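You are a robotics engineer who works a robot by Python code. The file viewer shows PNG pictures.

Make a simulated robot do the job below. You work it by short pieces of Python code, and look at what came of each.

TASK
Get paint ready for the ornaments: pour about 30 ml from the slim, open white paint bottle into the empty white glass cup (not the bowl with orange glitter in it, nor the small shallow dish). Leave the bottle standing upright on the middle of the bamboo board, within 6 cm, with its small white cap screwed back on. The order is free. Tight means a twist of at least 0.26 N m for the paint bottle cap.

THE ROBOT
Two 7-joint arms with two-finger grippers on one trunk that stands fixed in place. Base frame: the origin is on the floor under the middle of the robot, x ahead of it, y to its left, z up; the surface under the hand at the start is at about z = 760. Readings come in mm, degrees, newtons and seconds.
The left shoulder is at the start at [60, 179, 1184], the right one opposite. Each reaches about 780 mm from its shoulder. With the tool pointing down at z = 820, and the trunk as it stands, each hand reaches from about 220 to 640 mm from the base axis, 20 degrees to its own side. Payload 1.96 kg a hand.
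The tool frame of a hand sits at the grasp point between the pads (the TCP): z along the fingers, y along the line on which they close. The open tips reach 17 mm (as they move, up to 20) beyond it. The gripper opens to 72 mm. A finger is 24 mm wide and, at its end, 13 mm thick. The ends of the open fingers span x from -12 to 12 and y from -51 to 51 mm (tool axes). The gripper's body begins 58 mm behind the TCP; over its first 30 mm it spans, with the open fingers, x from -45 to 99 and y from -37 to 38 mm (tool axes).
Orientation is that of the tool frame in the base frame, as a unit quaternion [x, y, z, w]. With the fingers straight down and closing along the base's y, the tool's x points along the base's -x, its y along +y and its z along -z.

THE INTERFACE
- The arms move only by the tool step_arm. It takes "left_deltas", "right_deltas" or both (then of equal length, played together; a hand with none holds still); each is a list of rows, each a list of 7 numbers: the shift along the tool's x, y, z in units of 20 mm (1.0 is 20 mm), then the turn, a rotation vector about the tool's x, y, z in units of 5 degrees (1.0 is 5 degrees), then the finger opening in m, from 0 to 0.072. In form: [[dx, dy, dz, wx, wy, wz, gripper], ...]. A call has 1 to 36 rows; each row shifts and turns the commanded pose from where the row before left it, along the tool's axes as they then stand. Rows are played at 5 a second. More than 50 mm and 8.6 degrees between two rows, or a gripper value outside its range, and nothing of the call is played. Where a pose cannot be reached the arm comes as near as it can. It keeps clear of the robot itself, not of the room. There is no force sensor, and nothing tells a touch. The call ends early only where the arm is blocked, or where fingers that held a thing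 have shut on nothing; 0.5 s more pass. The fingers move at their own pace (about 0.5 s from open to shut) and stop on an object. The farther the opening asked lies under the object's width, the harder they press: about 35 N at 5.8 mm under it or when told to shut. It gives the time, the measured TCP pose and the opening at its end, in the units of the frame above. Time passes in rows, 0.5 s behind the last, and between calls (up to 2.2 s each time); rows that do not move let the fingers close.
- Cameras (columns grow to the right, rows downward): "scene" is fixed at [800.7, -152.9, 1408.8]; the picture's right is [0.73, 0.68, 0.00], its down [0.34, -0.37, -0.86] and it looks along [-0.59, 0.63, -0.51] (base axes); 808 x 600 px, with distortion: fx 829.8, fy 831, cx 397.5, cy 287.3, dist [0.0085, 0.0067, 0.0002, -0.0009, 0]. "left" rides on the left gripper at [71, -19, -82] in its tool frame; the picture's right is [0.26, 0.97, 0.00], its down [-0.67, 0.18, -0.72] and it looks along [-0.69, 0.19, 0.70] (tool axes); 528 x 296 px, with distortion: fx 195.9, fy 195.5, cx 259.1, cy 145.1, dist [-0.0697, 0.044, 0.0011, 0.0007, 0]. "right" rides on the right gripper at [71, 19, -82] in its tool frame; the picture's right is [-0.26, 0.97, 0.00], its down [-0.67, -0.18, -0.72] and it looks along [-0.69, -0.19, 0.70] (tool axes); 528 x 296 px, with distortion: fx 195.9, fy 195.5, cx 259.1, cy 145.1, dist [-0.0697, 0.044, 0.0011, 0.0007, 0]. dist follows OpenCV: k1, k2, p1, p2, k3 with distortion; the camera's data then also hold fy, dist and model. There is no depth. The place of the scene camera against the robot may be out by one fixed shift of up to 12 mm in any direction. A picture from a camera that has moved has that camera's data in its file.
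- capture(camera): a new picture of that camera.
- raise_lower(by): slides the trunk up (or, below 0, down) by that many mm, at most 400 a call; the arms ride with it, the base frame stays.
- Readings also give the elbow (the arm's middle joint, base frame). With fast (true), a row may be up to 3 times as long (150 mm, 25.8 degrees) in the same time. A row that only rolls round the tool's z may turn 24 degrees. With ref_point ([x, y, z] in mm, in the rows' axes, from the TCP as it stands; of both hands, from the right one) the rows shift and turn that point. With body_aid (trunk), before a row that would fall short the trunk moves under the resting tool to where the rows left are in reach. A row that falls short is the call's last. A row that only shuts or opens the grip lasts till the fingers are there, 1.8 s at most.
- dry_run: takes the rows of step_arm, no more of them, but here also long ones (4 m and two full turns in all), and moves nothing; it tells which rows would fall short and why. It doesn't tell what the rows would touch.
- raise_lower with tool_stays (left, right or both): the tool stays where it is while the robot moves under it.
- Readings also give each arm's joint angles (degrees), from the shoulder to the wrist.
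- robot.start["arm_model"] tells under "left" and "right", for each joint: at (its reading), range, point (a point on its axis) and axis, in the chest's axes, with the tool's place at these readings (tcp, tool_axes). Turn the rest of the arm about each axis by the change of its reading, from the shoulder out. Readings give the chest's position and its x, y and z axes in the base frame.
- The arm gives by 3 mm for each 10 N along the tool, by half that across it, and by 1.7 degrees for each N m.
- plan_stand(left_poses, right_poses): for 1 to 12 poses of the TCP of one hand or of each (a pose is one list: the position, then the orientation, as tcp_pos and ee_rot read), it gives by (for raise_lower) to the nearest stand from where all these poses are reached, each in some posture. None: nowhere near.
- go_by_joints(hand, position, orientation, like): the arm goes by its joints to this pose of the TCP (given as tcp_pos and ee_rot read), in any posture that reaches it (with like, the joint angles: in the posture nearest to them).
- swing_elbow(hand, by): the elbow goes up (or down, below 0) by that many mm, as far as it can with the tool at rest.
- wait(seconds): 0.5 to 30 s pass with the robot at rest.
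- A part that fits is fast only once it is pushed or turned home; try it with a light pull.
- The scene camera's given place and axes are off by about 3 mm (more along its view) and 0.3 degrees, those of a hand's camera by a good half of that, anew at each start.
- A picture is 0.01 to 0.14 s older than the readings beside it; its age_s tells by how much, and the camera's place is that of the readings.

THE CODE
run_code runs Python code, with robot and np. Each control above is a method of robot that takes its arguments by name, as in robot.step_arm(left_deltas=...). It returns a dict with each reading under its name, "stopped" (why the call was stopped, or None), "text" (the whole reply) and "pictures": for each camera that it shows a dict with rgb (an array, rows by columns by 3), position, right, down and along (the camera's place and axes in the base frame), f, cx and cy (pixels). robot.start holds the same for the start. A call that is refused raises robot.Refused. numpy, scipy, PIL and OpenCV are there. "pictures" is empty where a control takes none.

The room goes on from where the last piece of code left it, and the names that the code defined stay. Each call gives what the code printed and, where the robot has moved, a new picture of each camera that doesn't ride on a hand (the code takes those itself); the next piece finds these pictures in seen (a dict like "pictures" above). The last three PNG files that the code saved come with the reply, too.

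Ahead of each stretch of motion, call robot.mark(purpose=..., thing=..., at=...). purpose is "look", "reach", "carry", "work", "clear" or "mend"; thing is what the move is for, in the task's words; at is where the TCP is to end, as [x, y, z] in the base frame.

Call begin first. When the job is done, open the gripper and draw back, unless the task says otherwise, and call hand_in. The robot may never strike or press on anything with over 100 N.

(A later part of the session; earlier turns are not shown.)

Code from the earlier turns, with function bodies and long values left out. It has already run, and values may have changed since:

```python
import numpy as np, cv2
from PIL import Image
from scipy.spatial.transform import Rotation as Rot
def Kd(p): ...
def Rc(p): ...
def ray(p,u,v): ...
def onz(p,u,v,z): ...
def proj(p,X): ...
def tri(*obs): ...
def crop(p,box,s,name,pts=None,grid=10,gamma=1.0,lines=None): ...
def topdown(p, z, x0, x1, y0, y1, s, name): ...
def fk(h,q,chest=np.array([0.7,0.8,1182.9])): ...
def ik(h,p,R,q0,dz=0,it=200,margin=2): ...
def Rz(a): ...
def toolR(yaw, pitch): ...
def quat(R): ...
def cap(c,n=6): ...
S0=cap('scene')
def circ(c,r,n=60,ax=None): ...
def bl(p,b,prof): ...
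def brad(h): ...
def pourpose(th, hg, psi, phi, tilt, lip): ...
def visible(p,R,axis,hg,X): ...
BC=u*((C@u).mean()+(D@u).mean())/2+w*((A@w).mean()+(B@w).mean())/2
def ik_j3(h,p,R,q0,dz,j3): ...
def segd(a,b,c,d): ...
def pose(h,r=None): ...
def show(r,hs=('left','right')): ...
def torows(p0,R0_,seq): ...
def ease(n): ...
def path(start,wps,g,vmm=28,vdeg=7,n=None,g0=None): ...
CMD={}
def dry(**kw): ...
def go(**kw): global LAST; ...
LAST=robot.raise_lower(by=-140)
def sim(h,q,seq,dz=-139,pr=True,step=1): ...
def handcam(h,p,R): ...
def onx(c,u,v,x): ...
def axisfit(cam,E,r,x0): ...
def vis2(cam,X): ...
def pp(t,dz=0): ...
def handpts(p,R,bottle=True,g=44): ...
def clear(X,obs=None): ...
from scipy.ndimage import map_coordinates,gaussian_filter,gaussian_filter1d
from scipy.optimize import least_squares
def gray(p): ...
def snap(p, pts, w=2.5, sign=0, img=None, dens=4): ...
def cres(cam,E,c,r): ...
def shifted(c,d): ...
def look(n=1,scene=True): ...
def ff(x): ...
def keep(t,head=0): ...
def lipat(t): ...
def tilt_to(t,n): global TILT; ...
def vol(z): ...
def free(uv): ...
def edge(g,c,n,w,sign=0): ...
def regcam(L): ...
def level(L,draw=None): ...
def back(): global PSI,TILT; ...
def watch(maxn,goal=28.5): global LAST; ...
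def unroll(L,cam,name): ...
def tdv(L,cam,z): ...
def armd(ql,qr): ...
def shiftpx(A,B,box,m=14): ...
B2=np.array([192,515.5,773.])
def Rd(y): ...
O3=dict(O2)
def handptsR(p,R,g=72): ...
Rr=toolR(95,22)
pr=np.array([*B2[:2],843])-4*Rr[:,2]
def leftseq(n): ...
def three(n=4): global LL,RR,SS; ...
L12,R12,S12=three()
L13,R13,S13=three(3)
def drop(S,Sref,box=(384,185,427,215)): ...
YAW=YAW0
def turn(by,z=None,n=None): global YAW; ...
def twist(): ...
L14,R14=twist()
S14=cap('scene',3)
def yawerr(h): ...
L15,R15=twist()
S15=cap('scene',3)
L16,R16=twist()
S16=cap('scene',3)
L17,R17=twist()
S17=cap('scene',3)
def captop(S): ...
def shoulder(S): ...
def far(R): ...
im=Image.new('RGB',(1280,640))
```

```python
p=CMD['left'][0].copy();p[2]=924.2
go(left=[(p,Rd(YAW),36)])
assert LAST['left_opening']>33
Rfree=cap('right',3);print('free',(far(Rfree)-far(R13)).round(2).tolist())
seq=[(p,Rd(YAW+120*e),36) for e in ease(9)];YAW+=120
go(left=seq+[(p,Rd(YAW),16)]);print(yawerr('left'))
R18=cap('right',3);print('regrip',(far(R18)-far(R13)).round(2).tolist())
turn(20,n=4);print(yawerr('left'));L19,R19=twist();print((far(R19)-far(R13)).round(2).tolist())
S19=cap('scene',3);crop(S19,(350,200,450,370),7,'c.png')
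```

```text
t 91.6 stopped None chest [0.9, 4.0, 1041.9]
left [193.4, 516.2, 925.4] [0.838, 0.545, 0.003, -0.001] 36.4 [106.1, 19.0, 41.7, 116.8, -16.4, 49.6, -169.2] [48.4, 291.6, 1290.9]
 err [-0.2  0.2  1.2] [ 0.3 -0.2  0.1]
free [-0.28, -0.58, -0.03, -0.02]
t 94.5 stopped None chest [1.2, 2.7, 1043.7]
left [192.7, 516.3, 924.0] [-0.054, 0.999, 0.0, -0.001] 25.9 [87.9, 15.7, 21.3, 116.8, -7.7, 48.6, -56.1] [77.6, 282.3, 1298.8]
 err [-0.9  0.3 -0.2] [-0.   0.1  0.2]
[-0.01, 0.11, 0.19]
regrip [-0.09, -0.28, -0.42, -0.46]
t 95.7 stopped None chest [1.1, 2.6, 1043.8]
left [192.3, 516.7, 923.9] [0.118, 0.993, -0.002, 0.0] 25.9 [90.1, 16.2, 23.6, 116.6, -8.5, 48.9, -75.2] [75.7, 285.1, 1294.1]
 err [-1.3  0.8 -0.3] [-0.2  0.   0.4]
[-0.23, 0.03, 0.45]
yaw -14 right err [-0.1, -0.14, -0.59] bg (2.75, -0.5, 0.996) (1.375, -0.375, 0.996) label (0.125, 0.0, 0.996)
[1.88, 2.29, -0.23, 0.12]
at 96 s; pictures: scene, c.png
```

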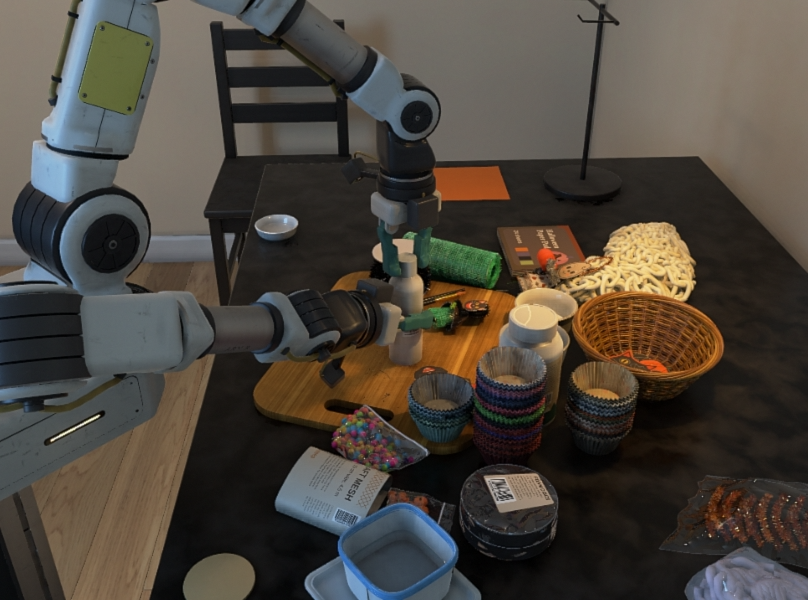

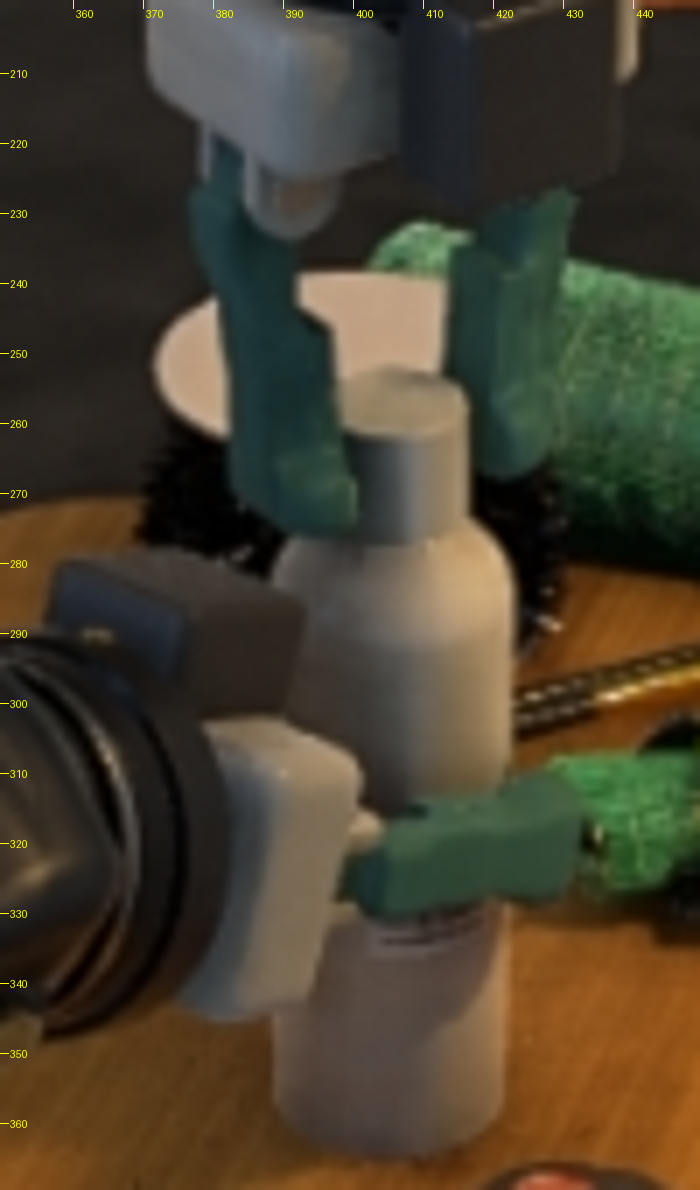

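```python
turn(16,n=4);print(yawerr('left'));L20,R20=twist();print((far(R20)-far(R13)).round(2).tolist())
S20=cap('scene',3);crop(S20,(350,200,450,370),7,'c.png')
```

```text
t 97.2 stopped None chest [1.1, 2.6, 1043.8]
left [193.0, 515.9, 923.9] [0.252, 0.968, -0.001, 0.002] 25.6 [91.9, 16.3, 25.7, 116.7, -9.1, 48.8, -90.4] [72.5, 284.7, 1295.4]
 err [-0.6 -0.1 -0.3] [-0.2 -0.2  0.8]
[-0.17, -0.19, 0.82]
yaw -30 right err [-0.03, -0.07, -0.55] bg (2.125, -0.5, 0.997) (1.125, -0.375, 0.995) label (0.125, 0.125, 0.996)
[1.6, 1.92, -0.52, -0.23]
at 97 s; pictures: scene, c.png
```

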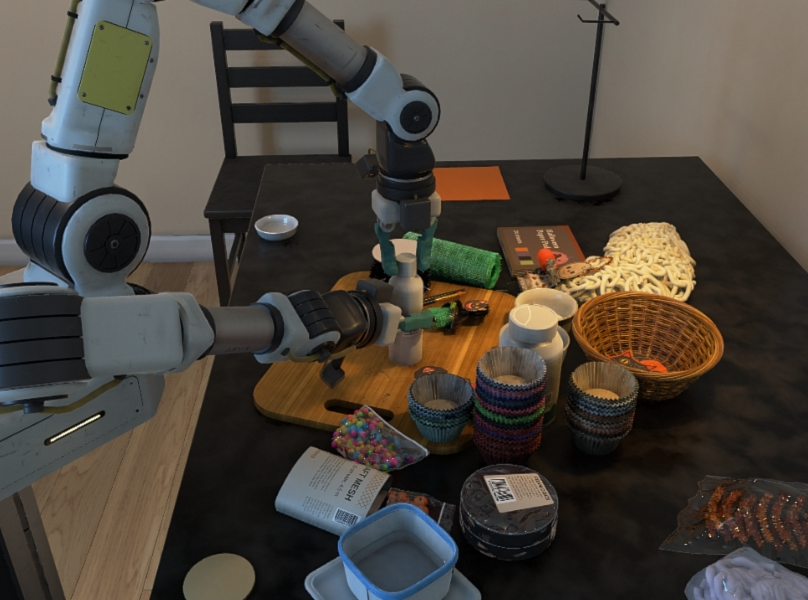

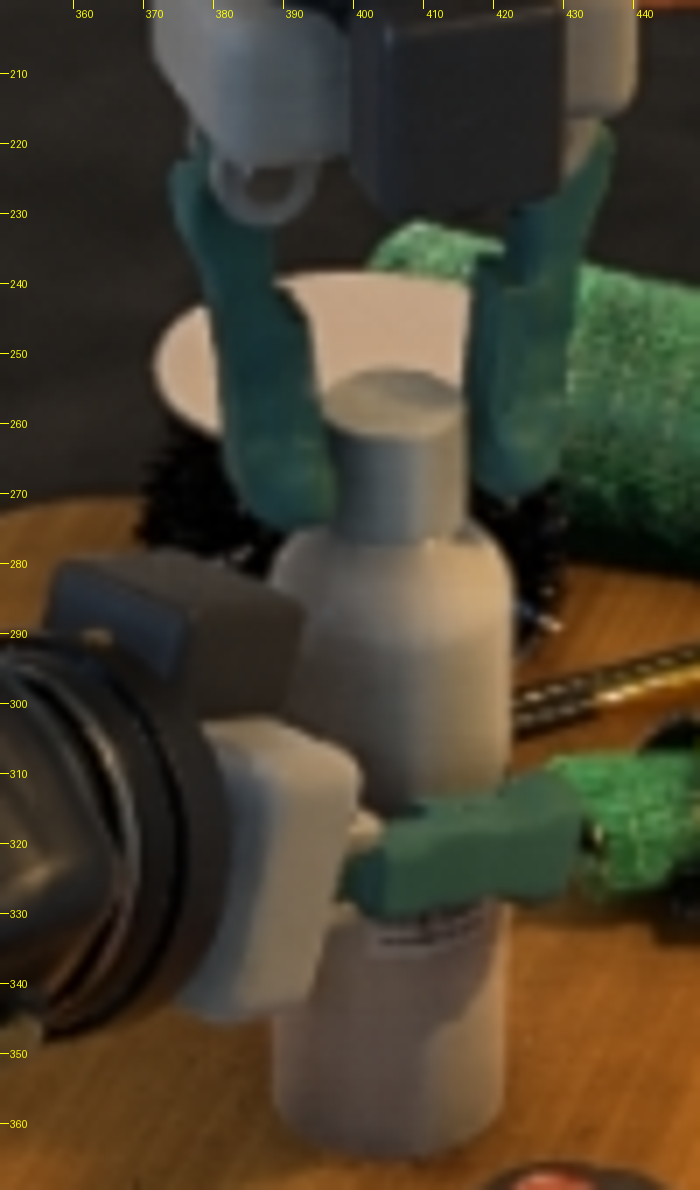

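```python
La=cap('left',4)
robot.mark(purpose='clear',thing='small white cap',at=CMD['left'][0].round().tolist())
go(left=[(*CMD['left'],40)]);print(yawerr('left'),yawerr('right'))
Lb=cap('left',4);Rb=cap('right',3);print((far(Rb)-far(R13)).round(2).tolist())
def motion(A,B):
    a=np.clip(gray(A),0,255).astype(np.uint8);b=np.clip(gray(B),0,255).astype(np.uint8)
    m=np.full(a.shape,255,np.uint8);m[60:,140:365]=0;m[190:,85:430]=0;m[:,215:305]=0
    p0=cv2.goodFeaturesToTrack(a,300,.02,5,mask=m);p1,st,_=cv2.calcOpticalFlowPyrLK(a,b,p0,None,winSize=(13,13),maxLevel=1)
    p0=p0[st[:,0]==1,0];p1=p1[st[:,0]==1,0];p,R=CMD['left'];c=handcam('left',p,R)
    X=[]
    for u,v in p0:
        o,d=ray(c,u,v);X.append(o+d*min(1500,(785-o[2])/d[2] if d[2]<-.01 else 1500))
    X=np.array(X)
    s=least_squares(lambda x:np.r_[(proj(handcam('left',p+x[:3],Rot.from_rotvec(np.radians(x[3:])).as_matrix()@R),X)-p1).ravel()-(proj(c,X)-p0).ravel(),x[:3]*.3],np.zeros(6),loss='cauchy',f_scale=.2)
    return len(X),s.x.round(2).tolist(),np.median(abs(s.fun)).round(2)
print(motion(La,Lb))
crop(Lb,(0,0,528,296),3,'a.png',grid=20)
```

```text
t 98.0 stopped None chest [1.2, 2.7, 1043.7]
left [194.5, 513.8, 924.3] [0.26, 0.966, -0.001, 0.001] 40.5 [91.9, 16.2, 25.8, 116.8, -9.2, 48.9, -91.0] [76.3, 281.4, 1296.1]
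 err [ 0.9 -2.2  0.1] [-0.1 -0.1 -0.1]
[-0.14, -0.08, -0.13] [0.08, -0.0, 0.37]
[-0.31, -0.71, -0.21, -0.29]
(231, [0.85, -0.92, 0.18, 0.01, 0.12, -0.85], np.float64(0.2))
at 98 s; pictures: scene, a.png
```

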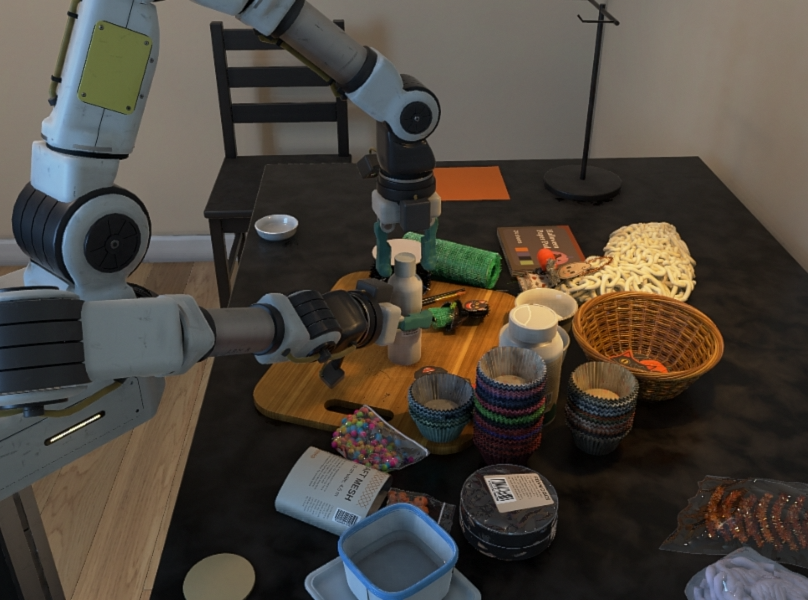

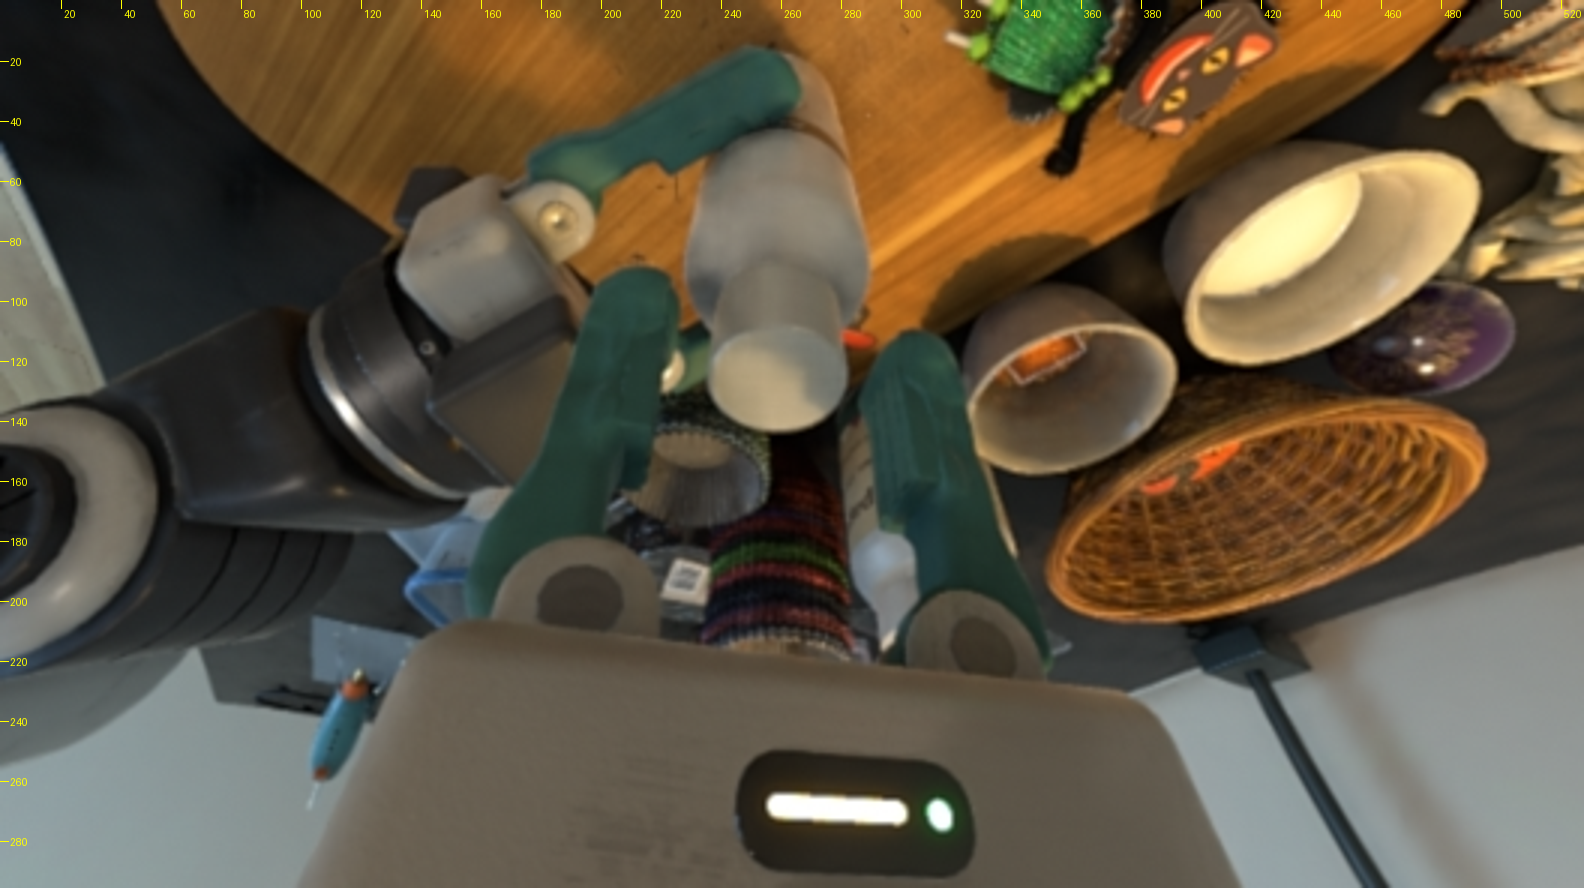

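```python
p,R=CMD['left']
sl_=path((p,R),[(p+[0,0,30],R),(p+[-25,-12,48],R),([80,490,985],R)],40,n=14)
sl_=[(a,b,40 if i<5 else 72) for i,(a,b,g) in enumerate(sl_)]
sr_=[(pr,Rr,72)]*5+path((pr,Rr),[(pr-60*Rr[:,2],Rr),(pr-135*Rr[:,2]+[18,0,8],Rr)],72,n=9)
print([clear(handptsR(p_,R_),O3)[0] for p_,R_,g in sr_])
print([round(np.linalg.norm(handptsR(*a[:2])[:,None]-handpts(*b[:2],False,b[2])[None],axis=2).min()) for a,b in zip(sr_,sl_)])
r=dry(left=sl_,right=sr_);assert r['text']=='every row is in reach'
robot.mark(purpose='clear',thing='white paint bottle',at=sr_[-1][0].round().tolist())
go(left=sl_,right=sr_)
SF=cap('scene',4);LF=cap('left',4);RF=cap('right',3)
crop(SF,(240,200,640,460),4,'a.png',lines=[proj(S0,circ([*BC,772],60))],grid=20)
crop(LF,(0,0,528,296),3,'b.png',grid=20);crop(RF,(0,0,528,296),3,'c.png',grid=20)
print('off centre',np.linalg.norm(B2[:2]-BC))
for k,b in dict(cup=(556,286,580,312),jar=(505,305,560,345),roll=(440,240,502,290),orn=(515,248,595,288),witch=(425,298,490,335),stack=(472,345,548,460),stack3=(405,372,472,440),beads=(330,405,428,470),tin=(460,465,558,558)).items():print(k,shiftpx(S0,SF,b,m=8))
```

```text
[('bottle', 12), ('bottle', 12), ('bottle', 12), ('bottle', 12), ('bottle', 12), ('bottle', 12), ('bottle', 12), ('bottle', 15), ('beads', 20), ('beads', 31), ('mesh', 34), ('mesh', 39), ('mesh', 44), ('mesh', 46)]
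[10, 13, 22, 33, 42, 36, 43, 50, 63, 83, 98, 109, 119, 123]
left hand would fall short: row 7 (row 7: joint 6 at its end (1 is at the shoulder); short by 7.0 mm and 0.0 degrees; another posture of the arm reaches the last pose; with body_aid the robot looks for a place from which the rows are in reach)
Traceback (most recent call last):
  File "code60", line 8, in <module>
    r=dry(left=sl_,right=sr_);assert r['text']=='every row is in reach'
                                     ^^^^^^^^^^^^^^^^^^^^^^^^^^^^^^^^^^
AssertionError
at 98 s; pictures: scene
```

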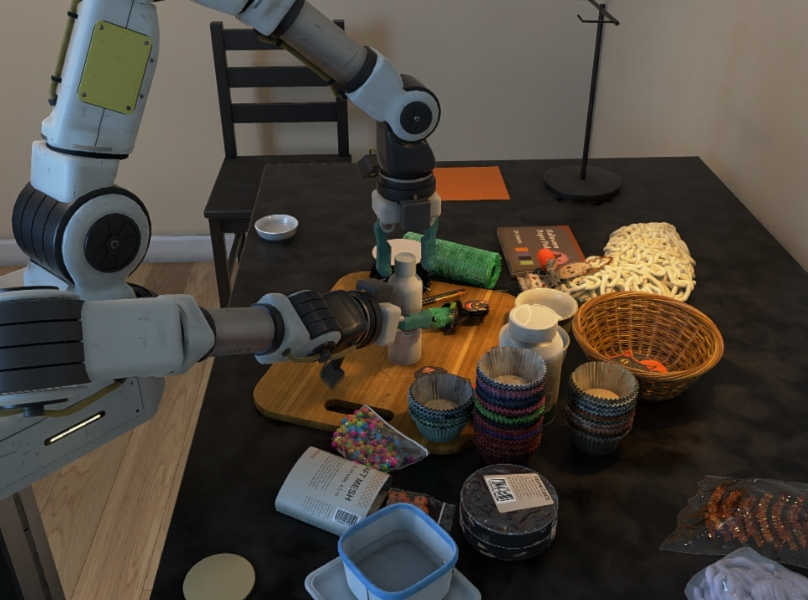

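```python
lean=lambda a:Rot.from_rotvec(np.radians(a)*(Rz(75)@np.array([0,-1.,0]))).as_matrix()@R
sl_=path((p,R),[(p+[0,0,28],R),(p+[-22,-6,48],lean(8)),([80,505,990],lean(16))],40,n=14)
sl_=[(a,b,40 if i<5 else 72) for i,(a,b,g) in enumerate(sl_)]
print([round(np.linalg.norm(handptsR(*a[:2])[:,None]-handpts(*b[:2],False,b[2])[None],axis=2).min()) for a,b in zip(sr_,sl_)])
r=dry(left=sl_,right=sr_);assert r['text']=='every row is in reach'
robot.mark(purpose='clear',thing='white paint bottle',at=sr_[-1][0].round().tolist())
go(left=sl_,right=sr_)
SF=cap('scene',4);LF=cap('left',4);RF=cap('right',3)
crop(SF,(240,200,640,460),4,'a.png',lines=[proj(S0,circ([*BC,772],60))],grid=20)
crop(LF,(0,0,528,296),3,'b.png',grid=20);crop(RF,(0,0,528,296),3,'c.png',grid=20)
print('off centre',np.linalg.norm(B2[:2]-BC))
for k,b in dict(cup=(556,286,580,312),jar=(505,305,560,345),roll=(440,240,502,290),orn=(515,248,595,288),witch=(425,298,490,335),stack=(472,345,548,460),stack3=(405,372,472,440),beads=(330,405,428,470),tin=(460,465,558,558)).items():print(k,shiftpx(S0,SF,b,m=8))
```

```text
[10, 13, 22, 32, 41, 35, 40, 48, 67, 86, 97, 112, 123, 127]
every row is in reach
t 101.4 stopped None chest [1.1, 2.5, 1042.8]
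left [80.0, 505.1, 990.9] [0.257, 0.957, 0.137, 0.001] 72.0 [107.0, -8.9, 17.0, 131.8, 10.1, 41.8, -126.6] [72.0, 172.5, 1315.9]
right [217.5, 386.6, 901.8] [0.612, -0.56, -0.413, -0.377] 72.0 [-24.3, 63.4, 54.2, 99.1, -26.6, -16.8, -31.8] [276.1, -49.4, 1143.9]
 err [0.  0.1 0.9] [-0.3 -0.  -0.1]
 err [-3.7 -0.5 -1.3] [-0.   0.1  0.1]
off centre 23.22980058254161
cup (0.0, 0.0, 0.983)
jar (0.0, -0.125, 0.986)
roll (0.0, 0.0, 0.995)
orn (0.0, 0.0, 0.997)
witch (0.0, 0.0, 0.994)
stack (0.0, 0.0, 0.994)
stack3 (0.0, 0.0, 0.983)
beads (0.0, 0.0, 0.972)
tin (0.0, 0.0, 0.997)
at 101 s; pictures: scene, a.png, b.png, c.png
```

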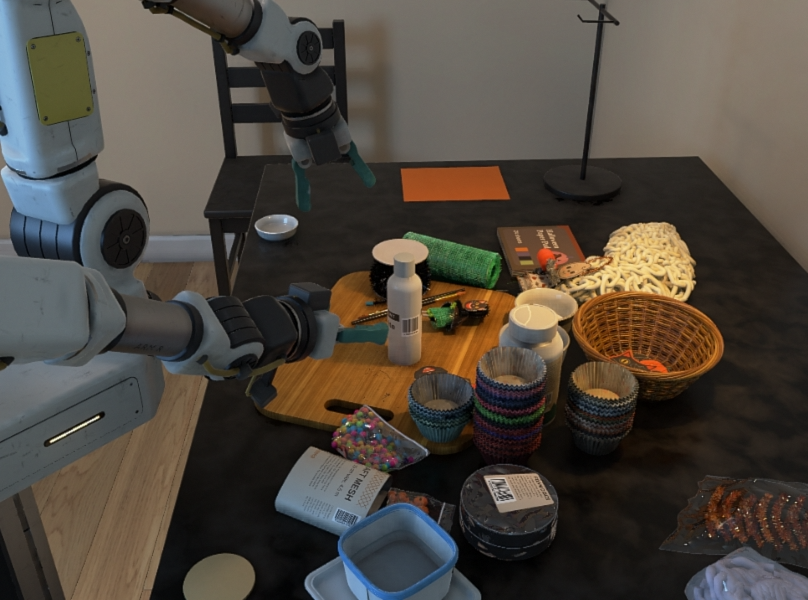

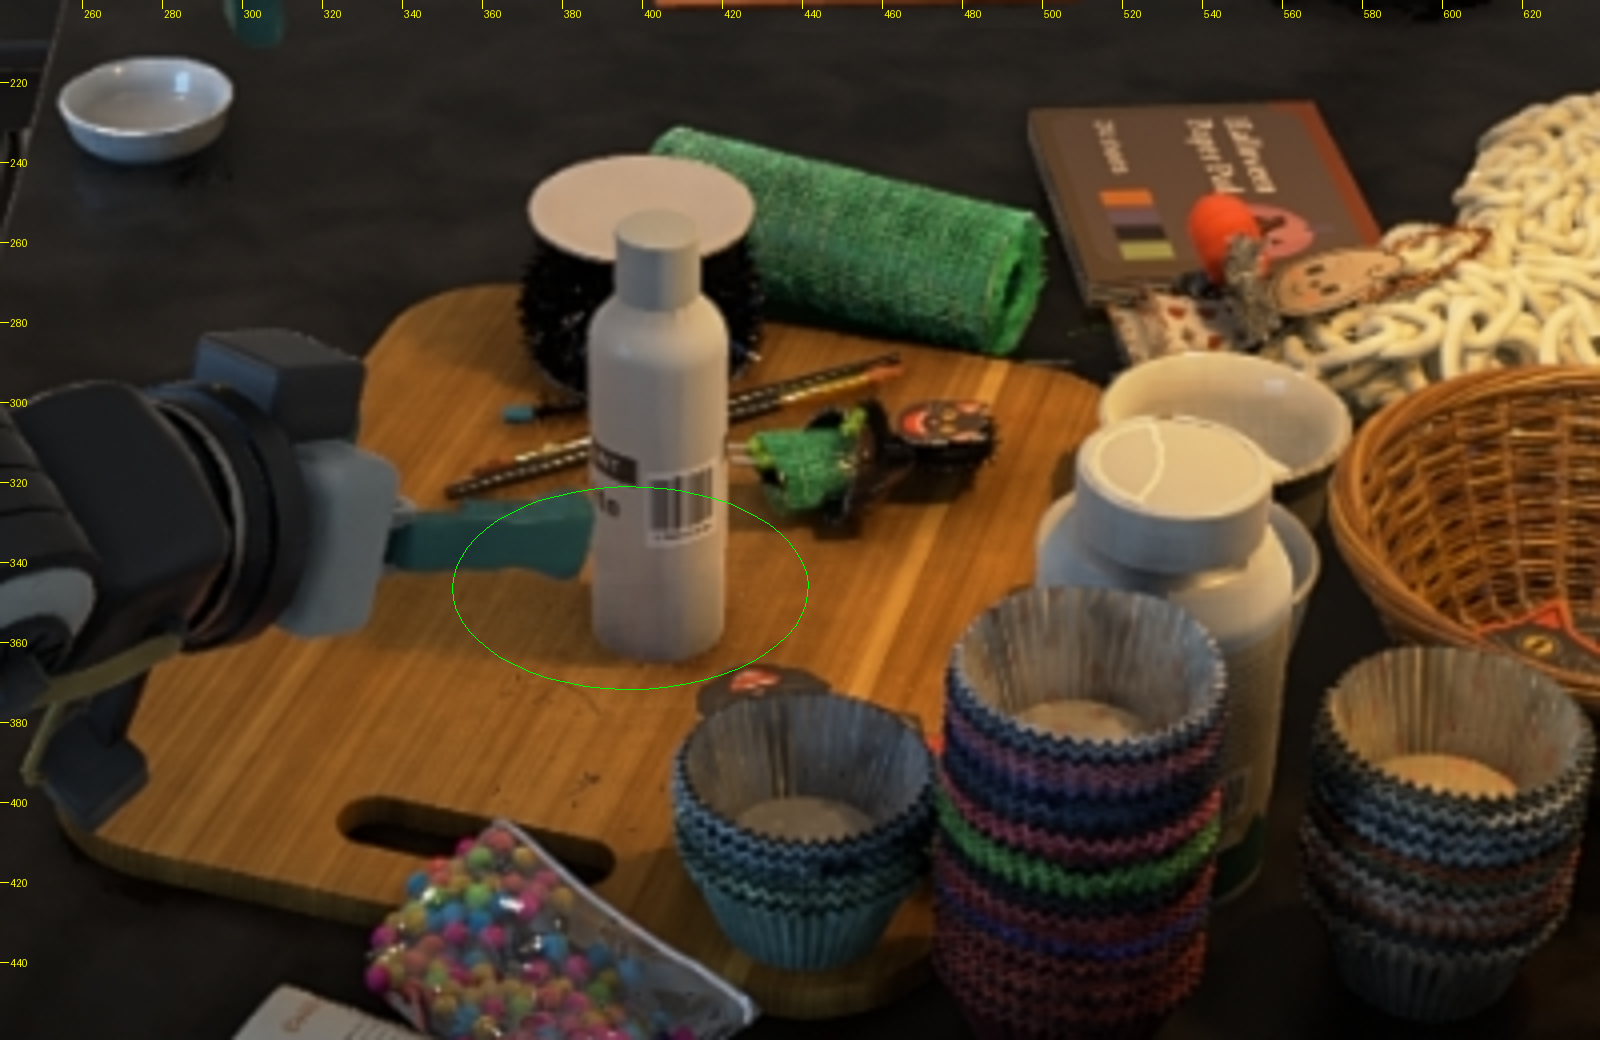

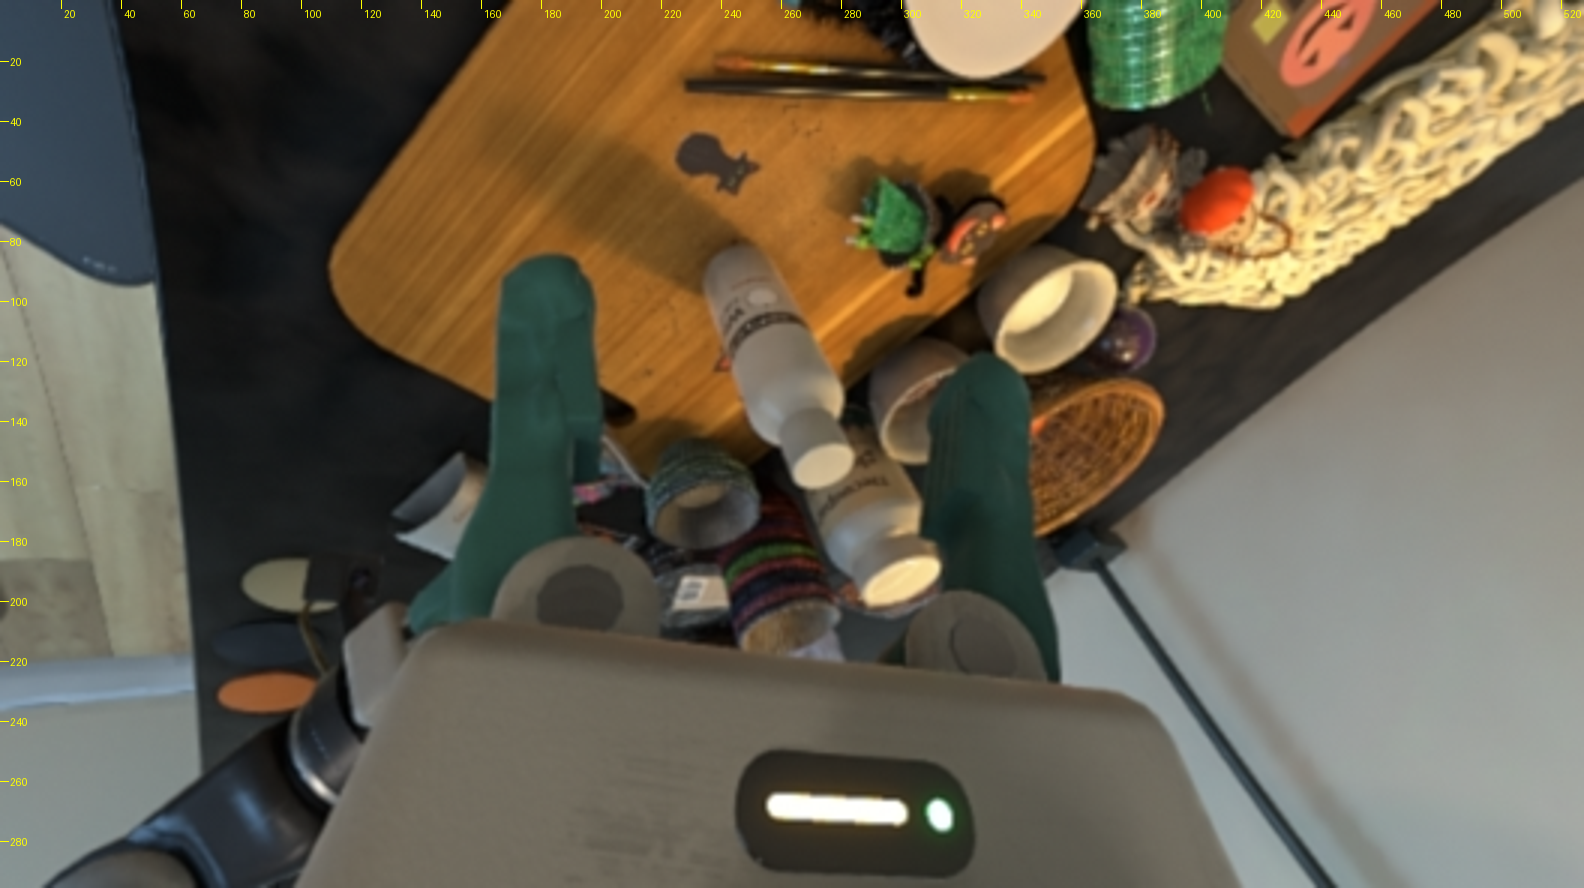

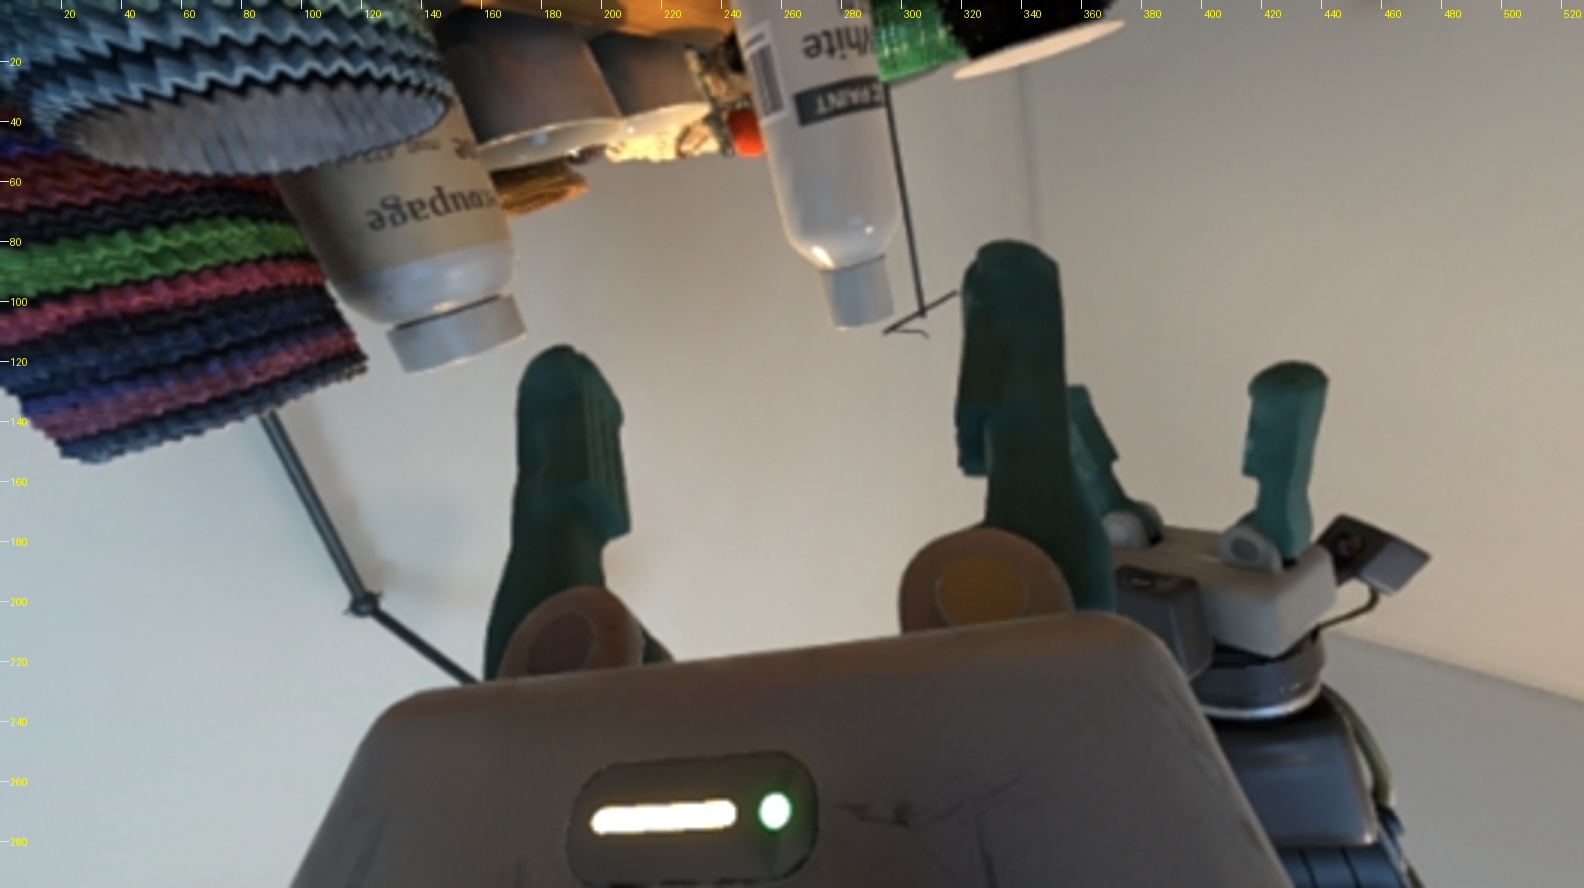

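Request:
hand_in()

```text
Handed in.
```

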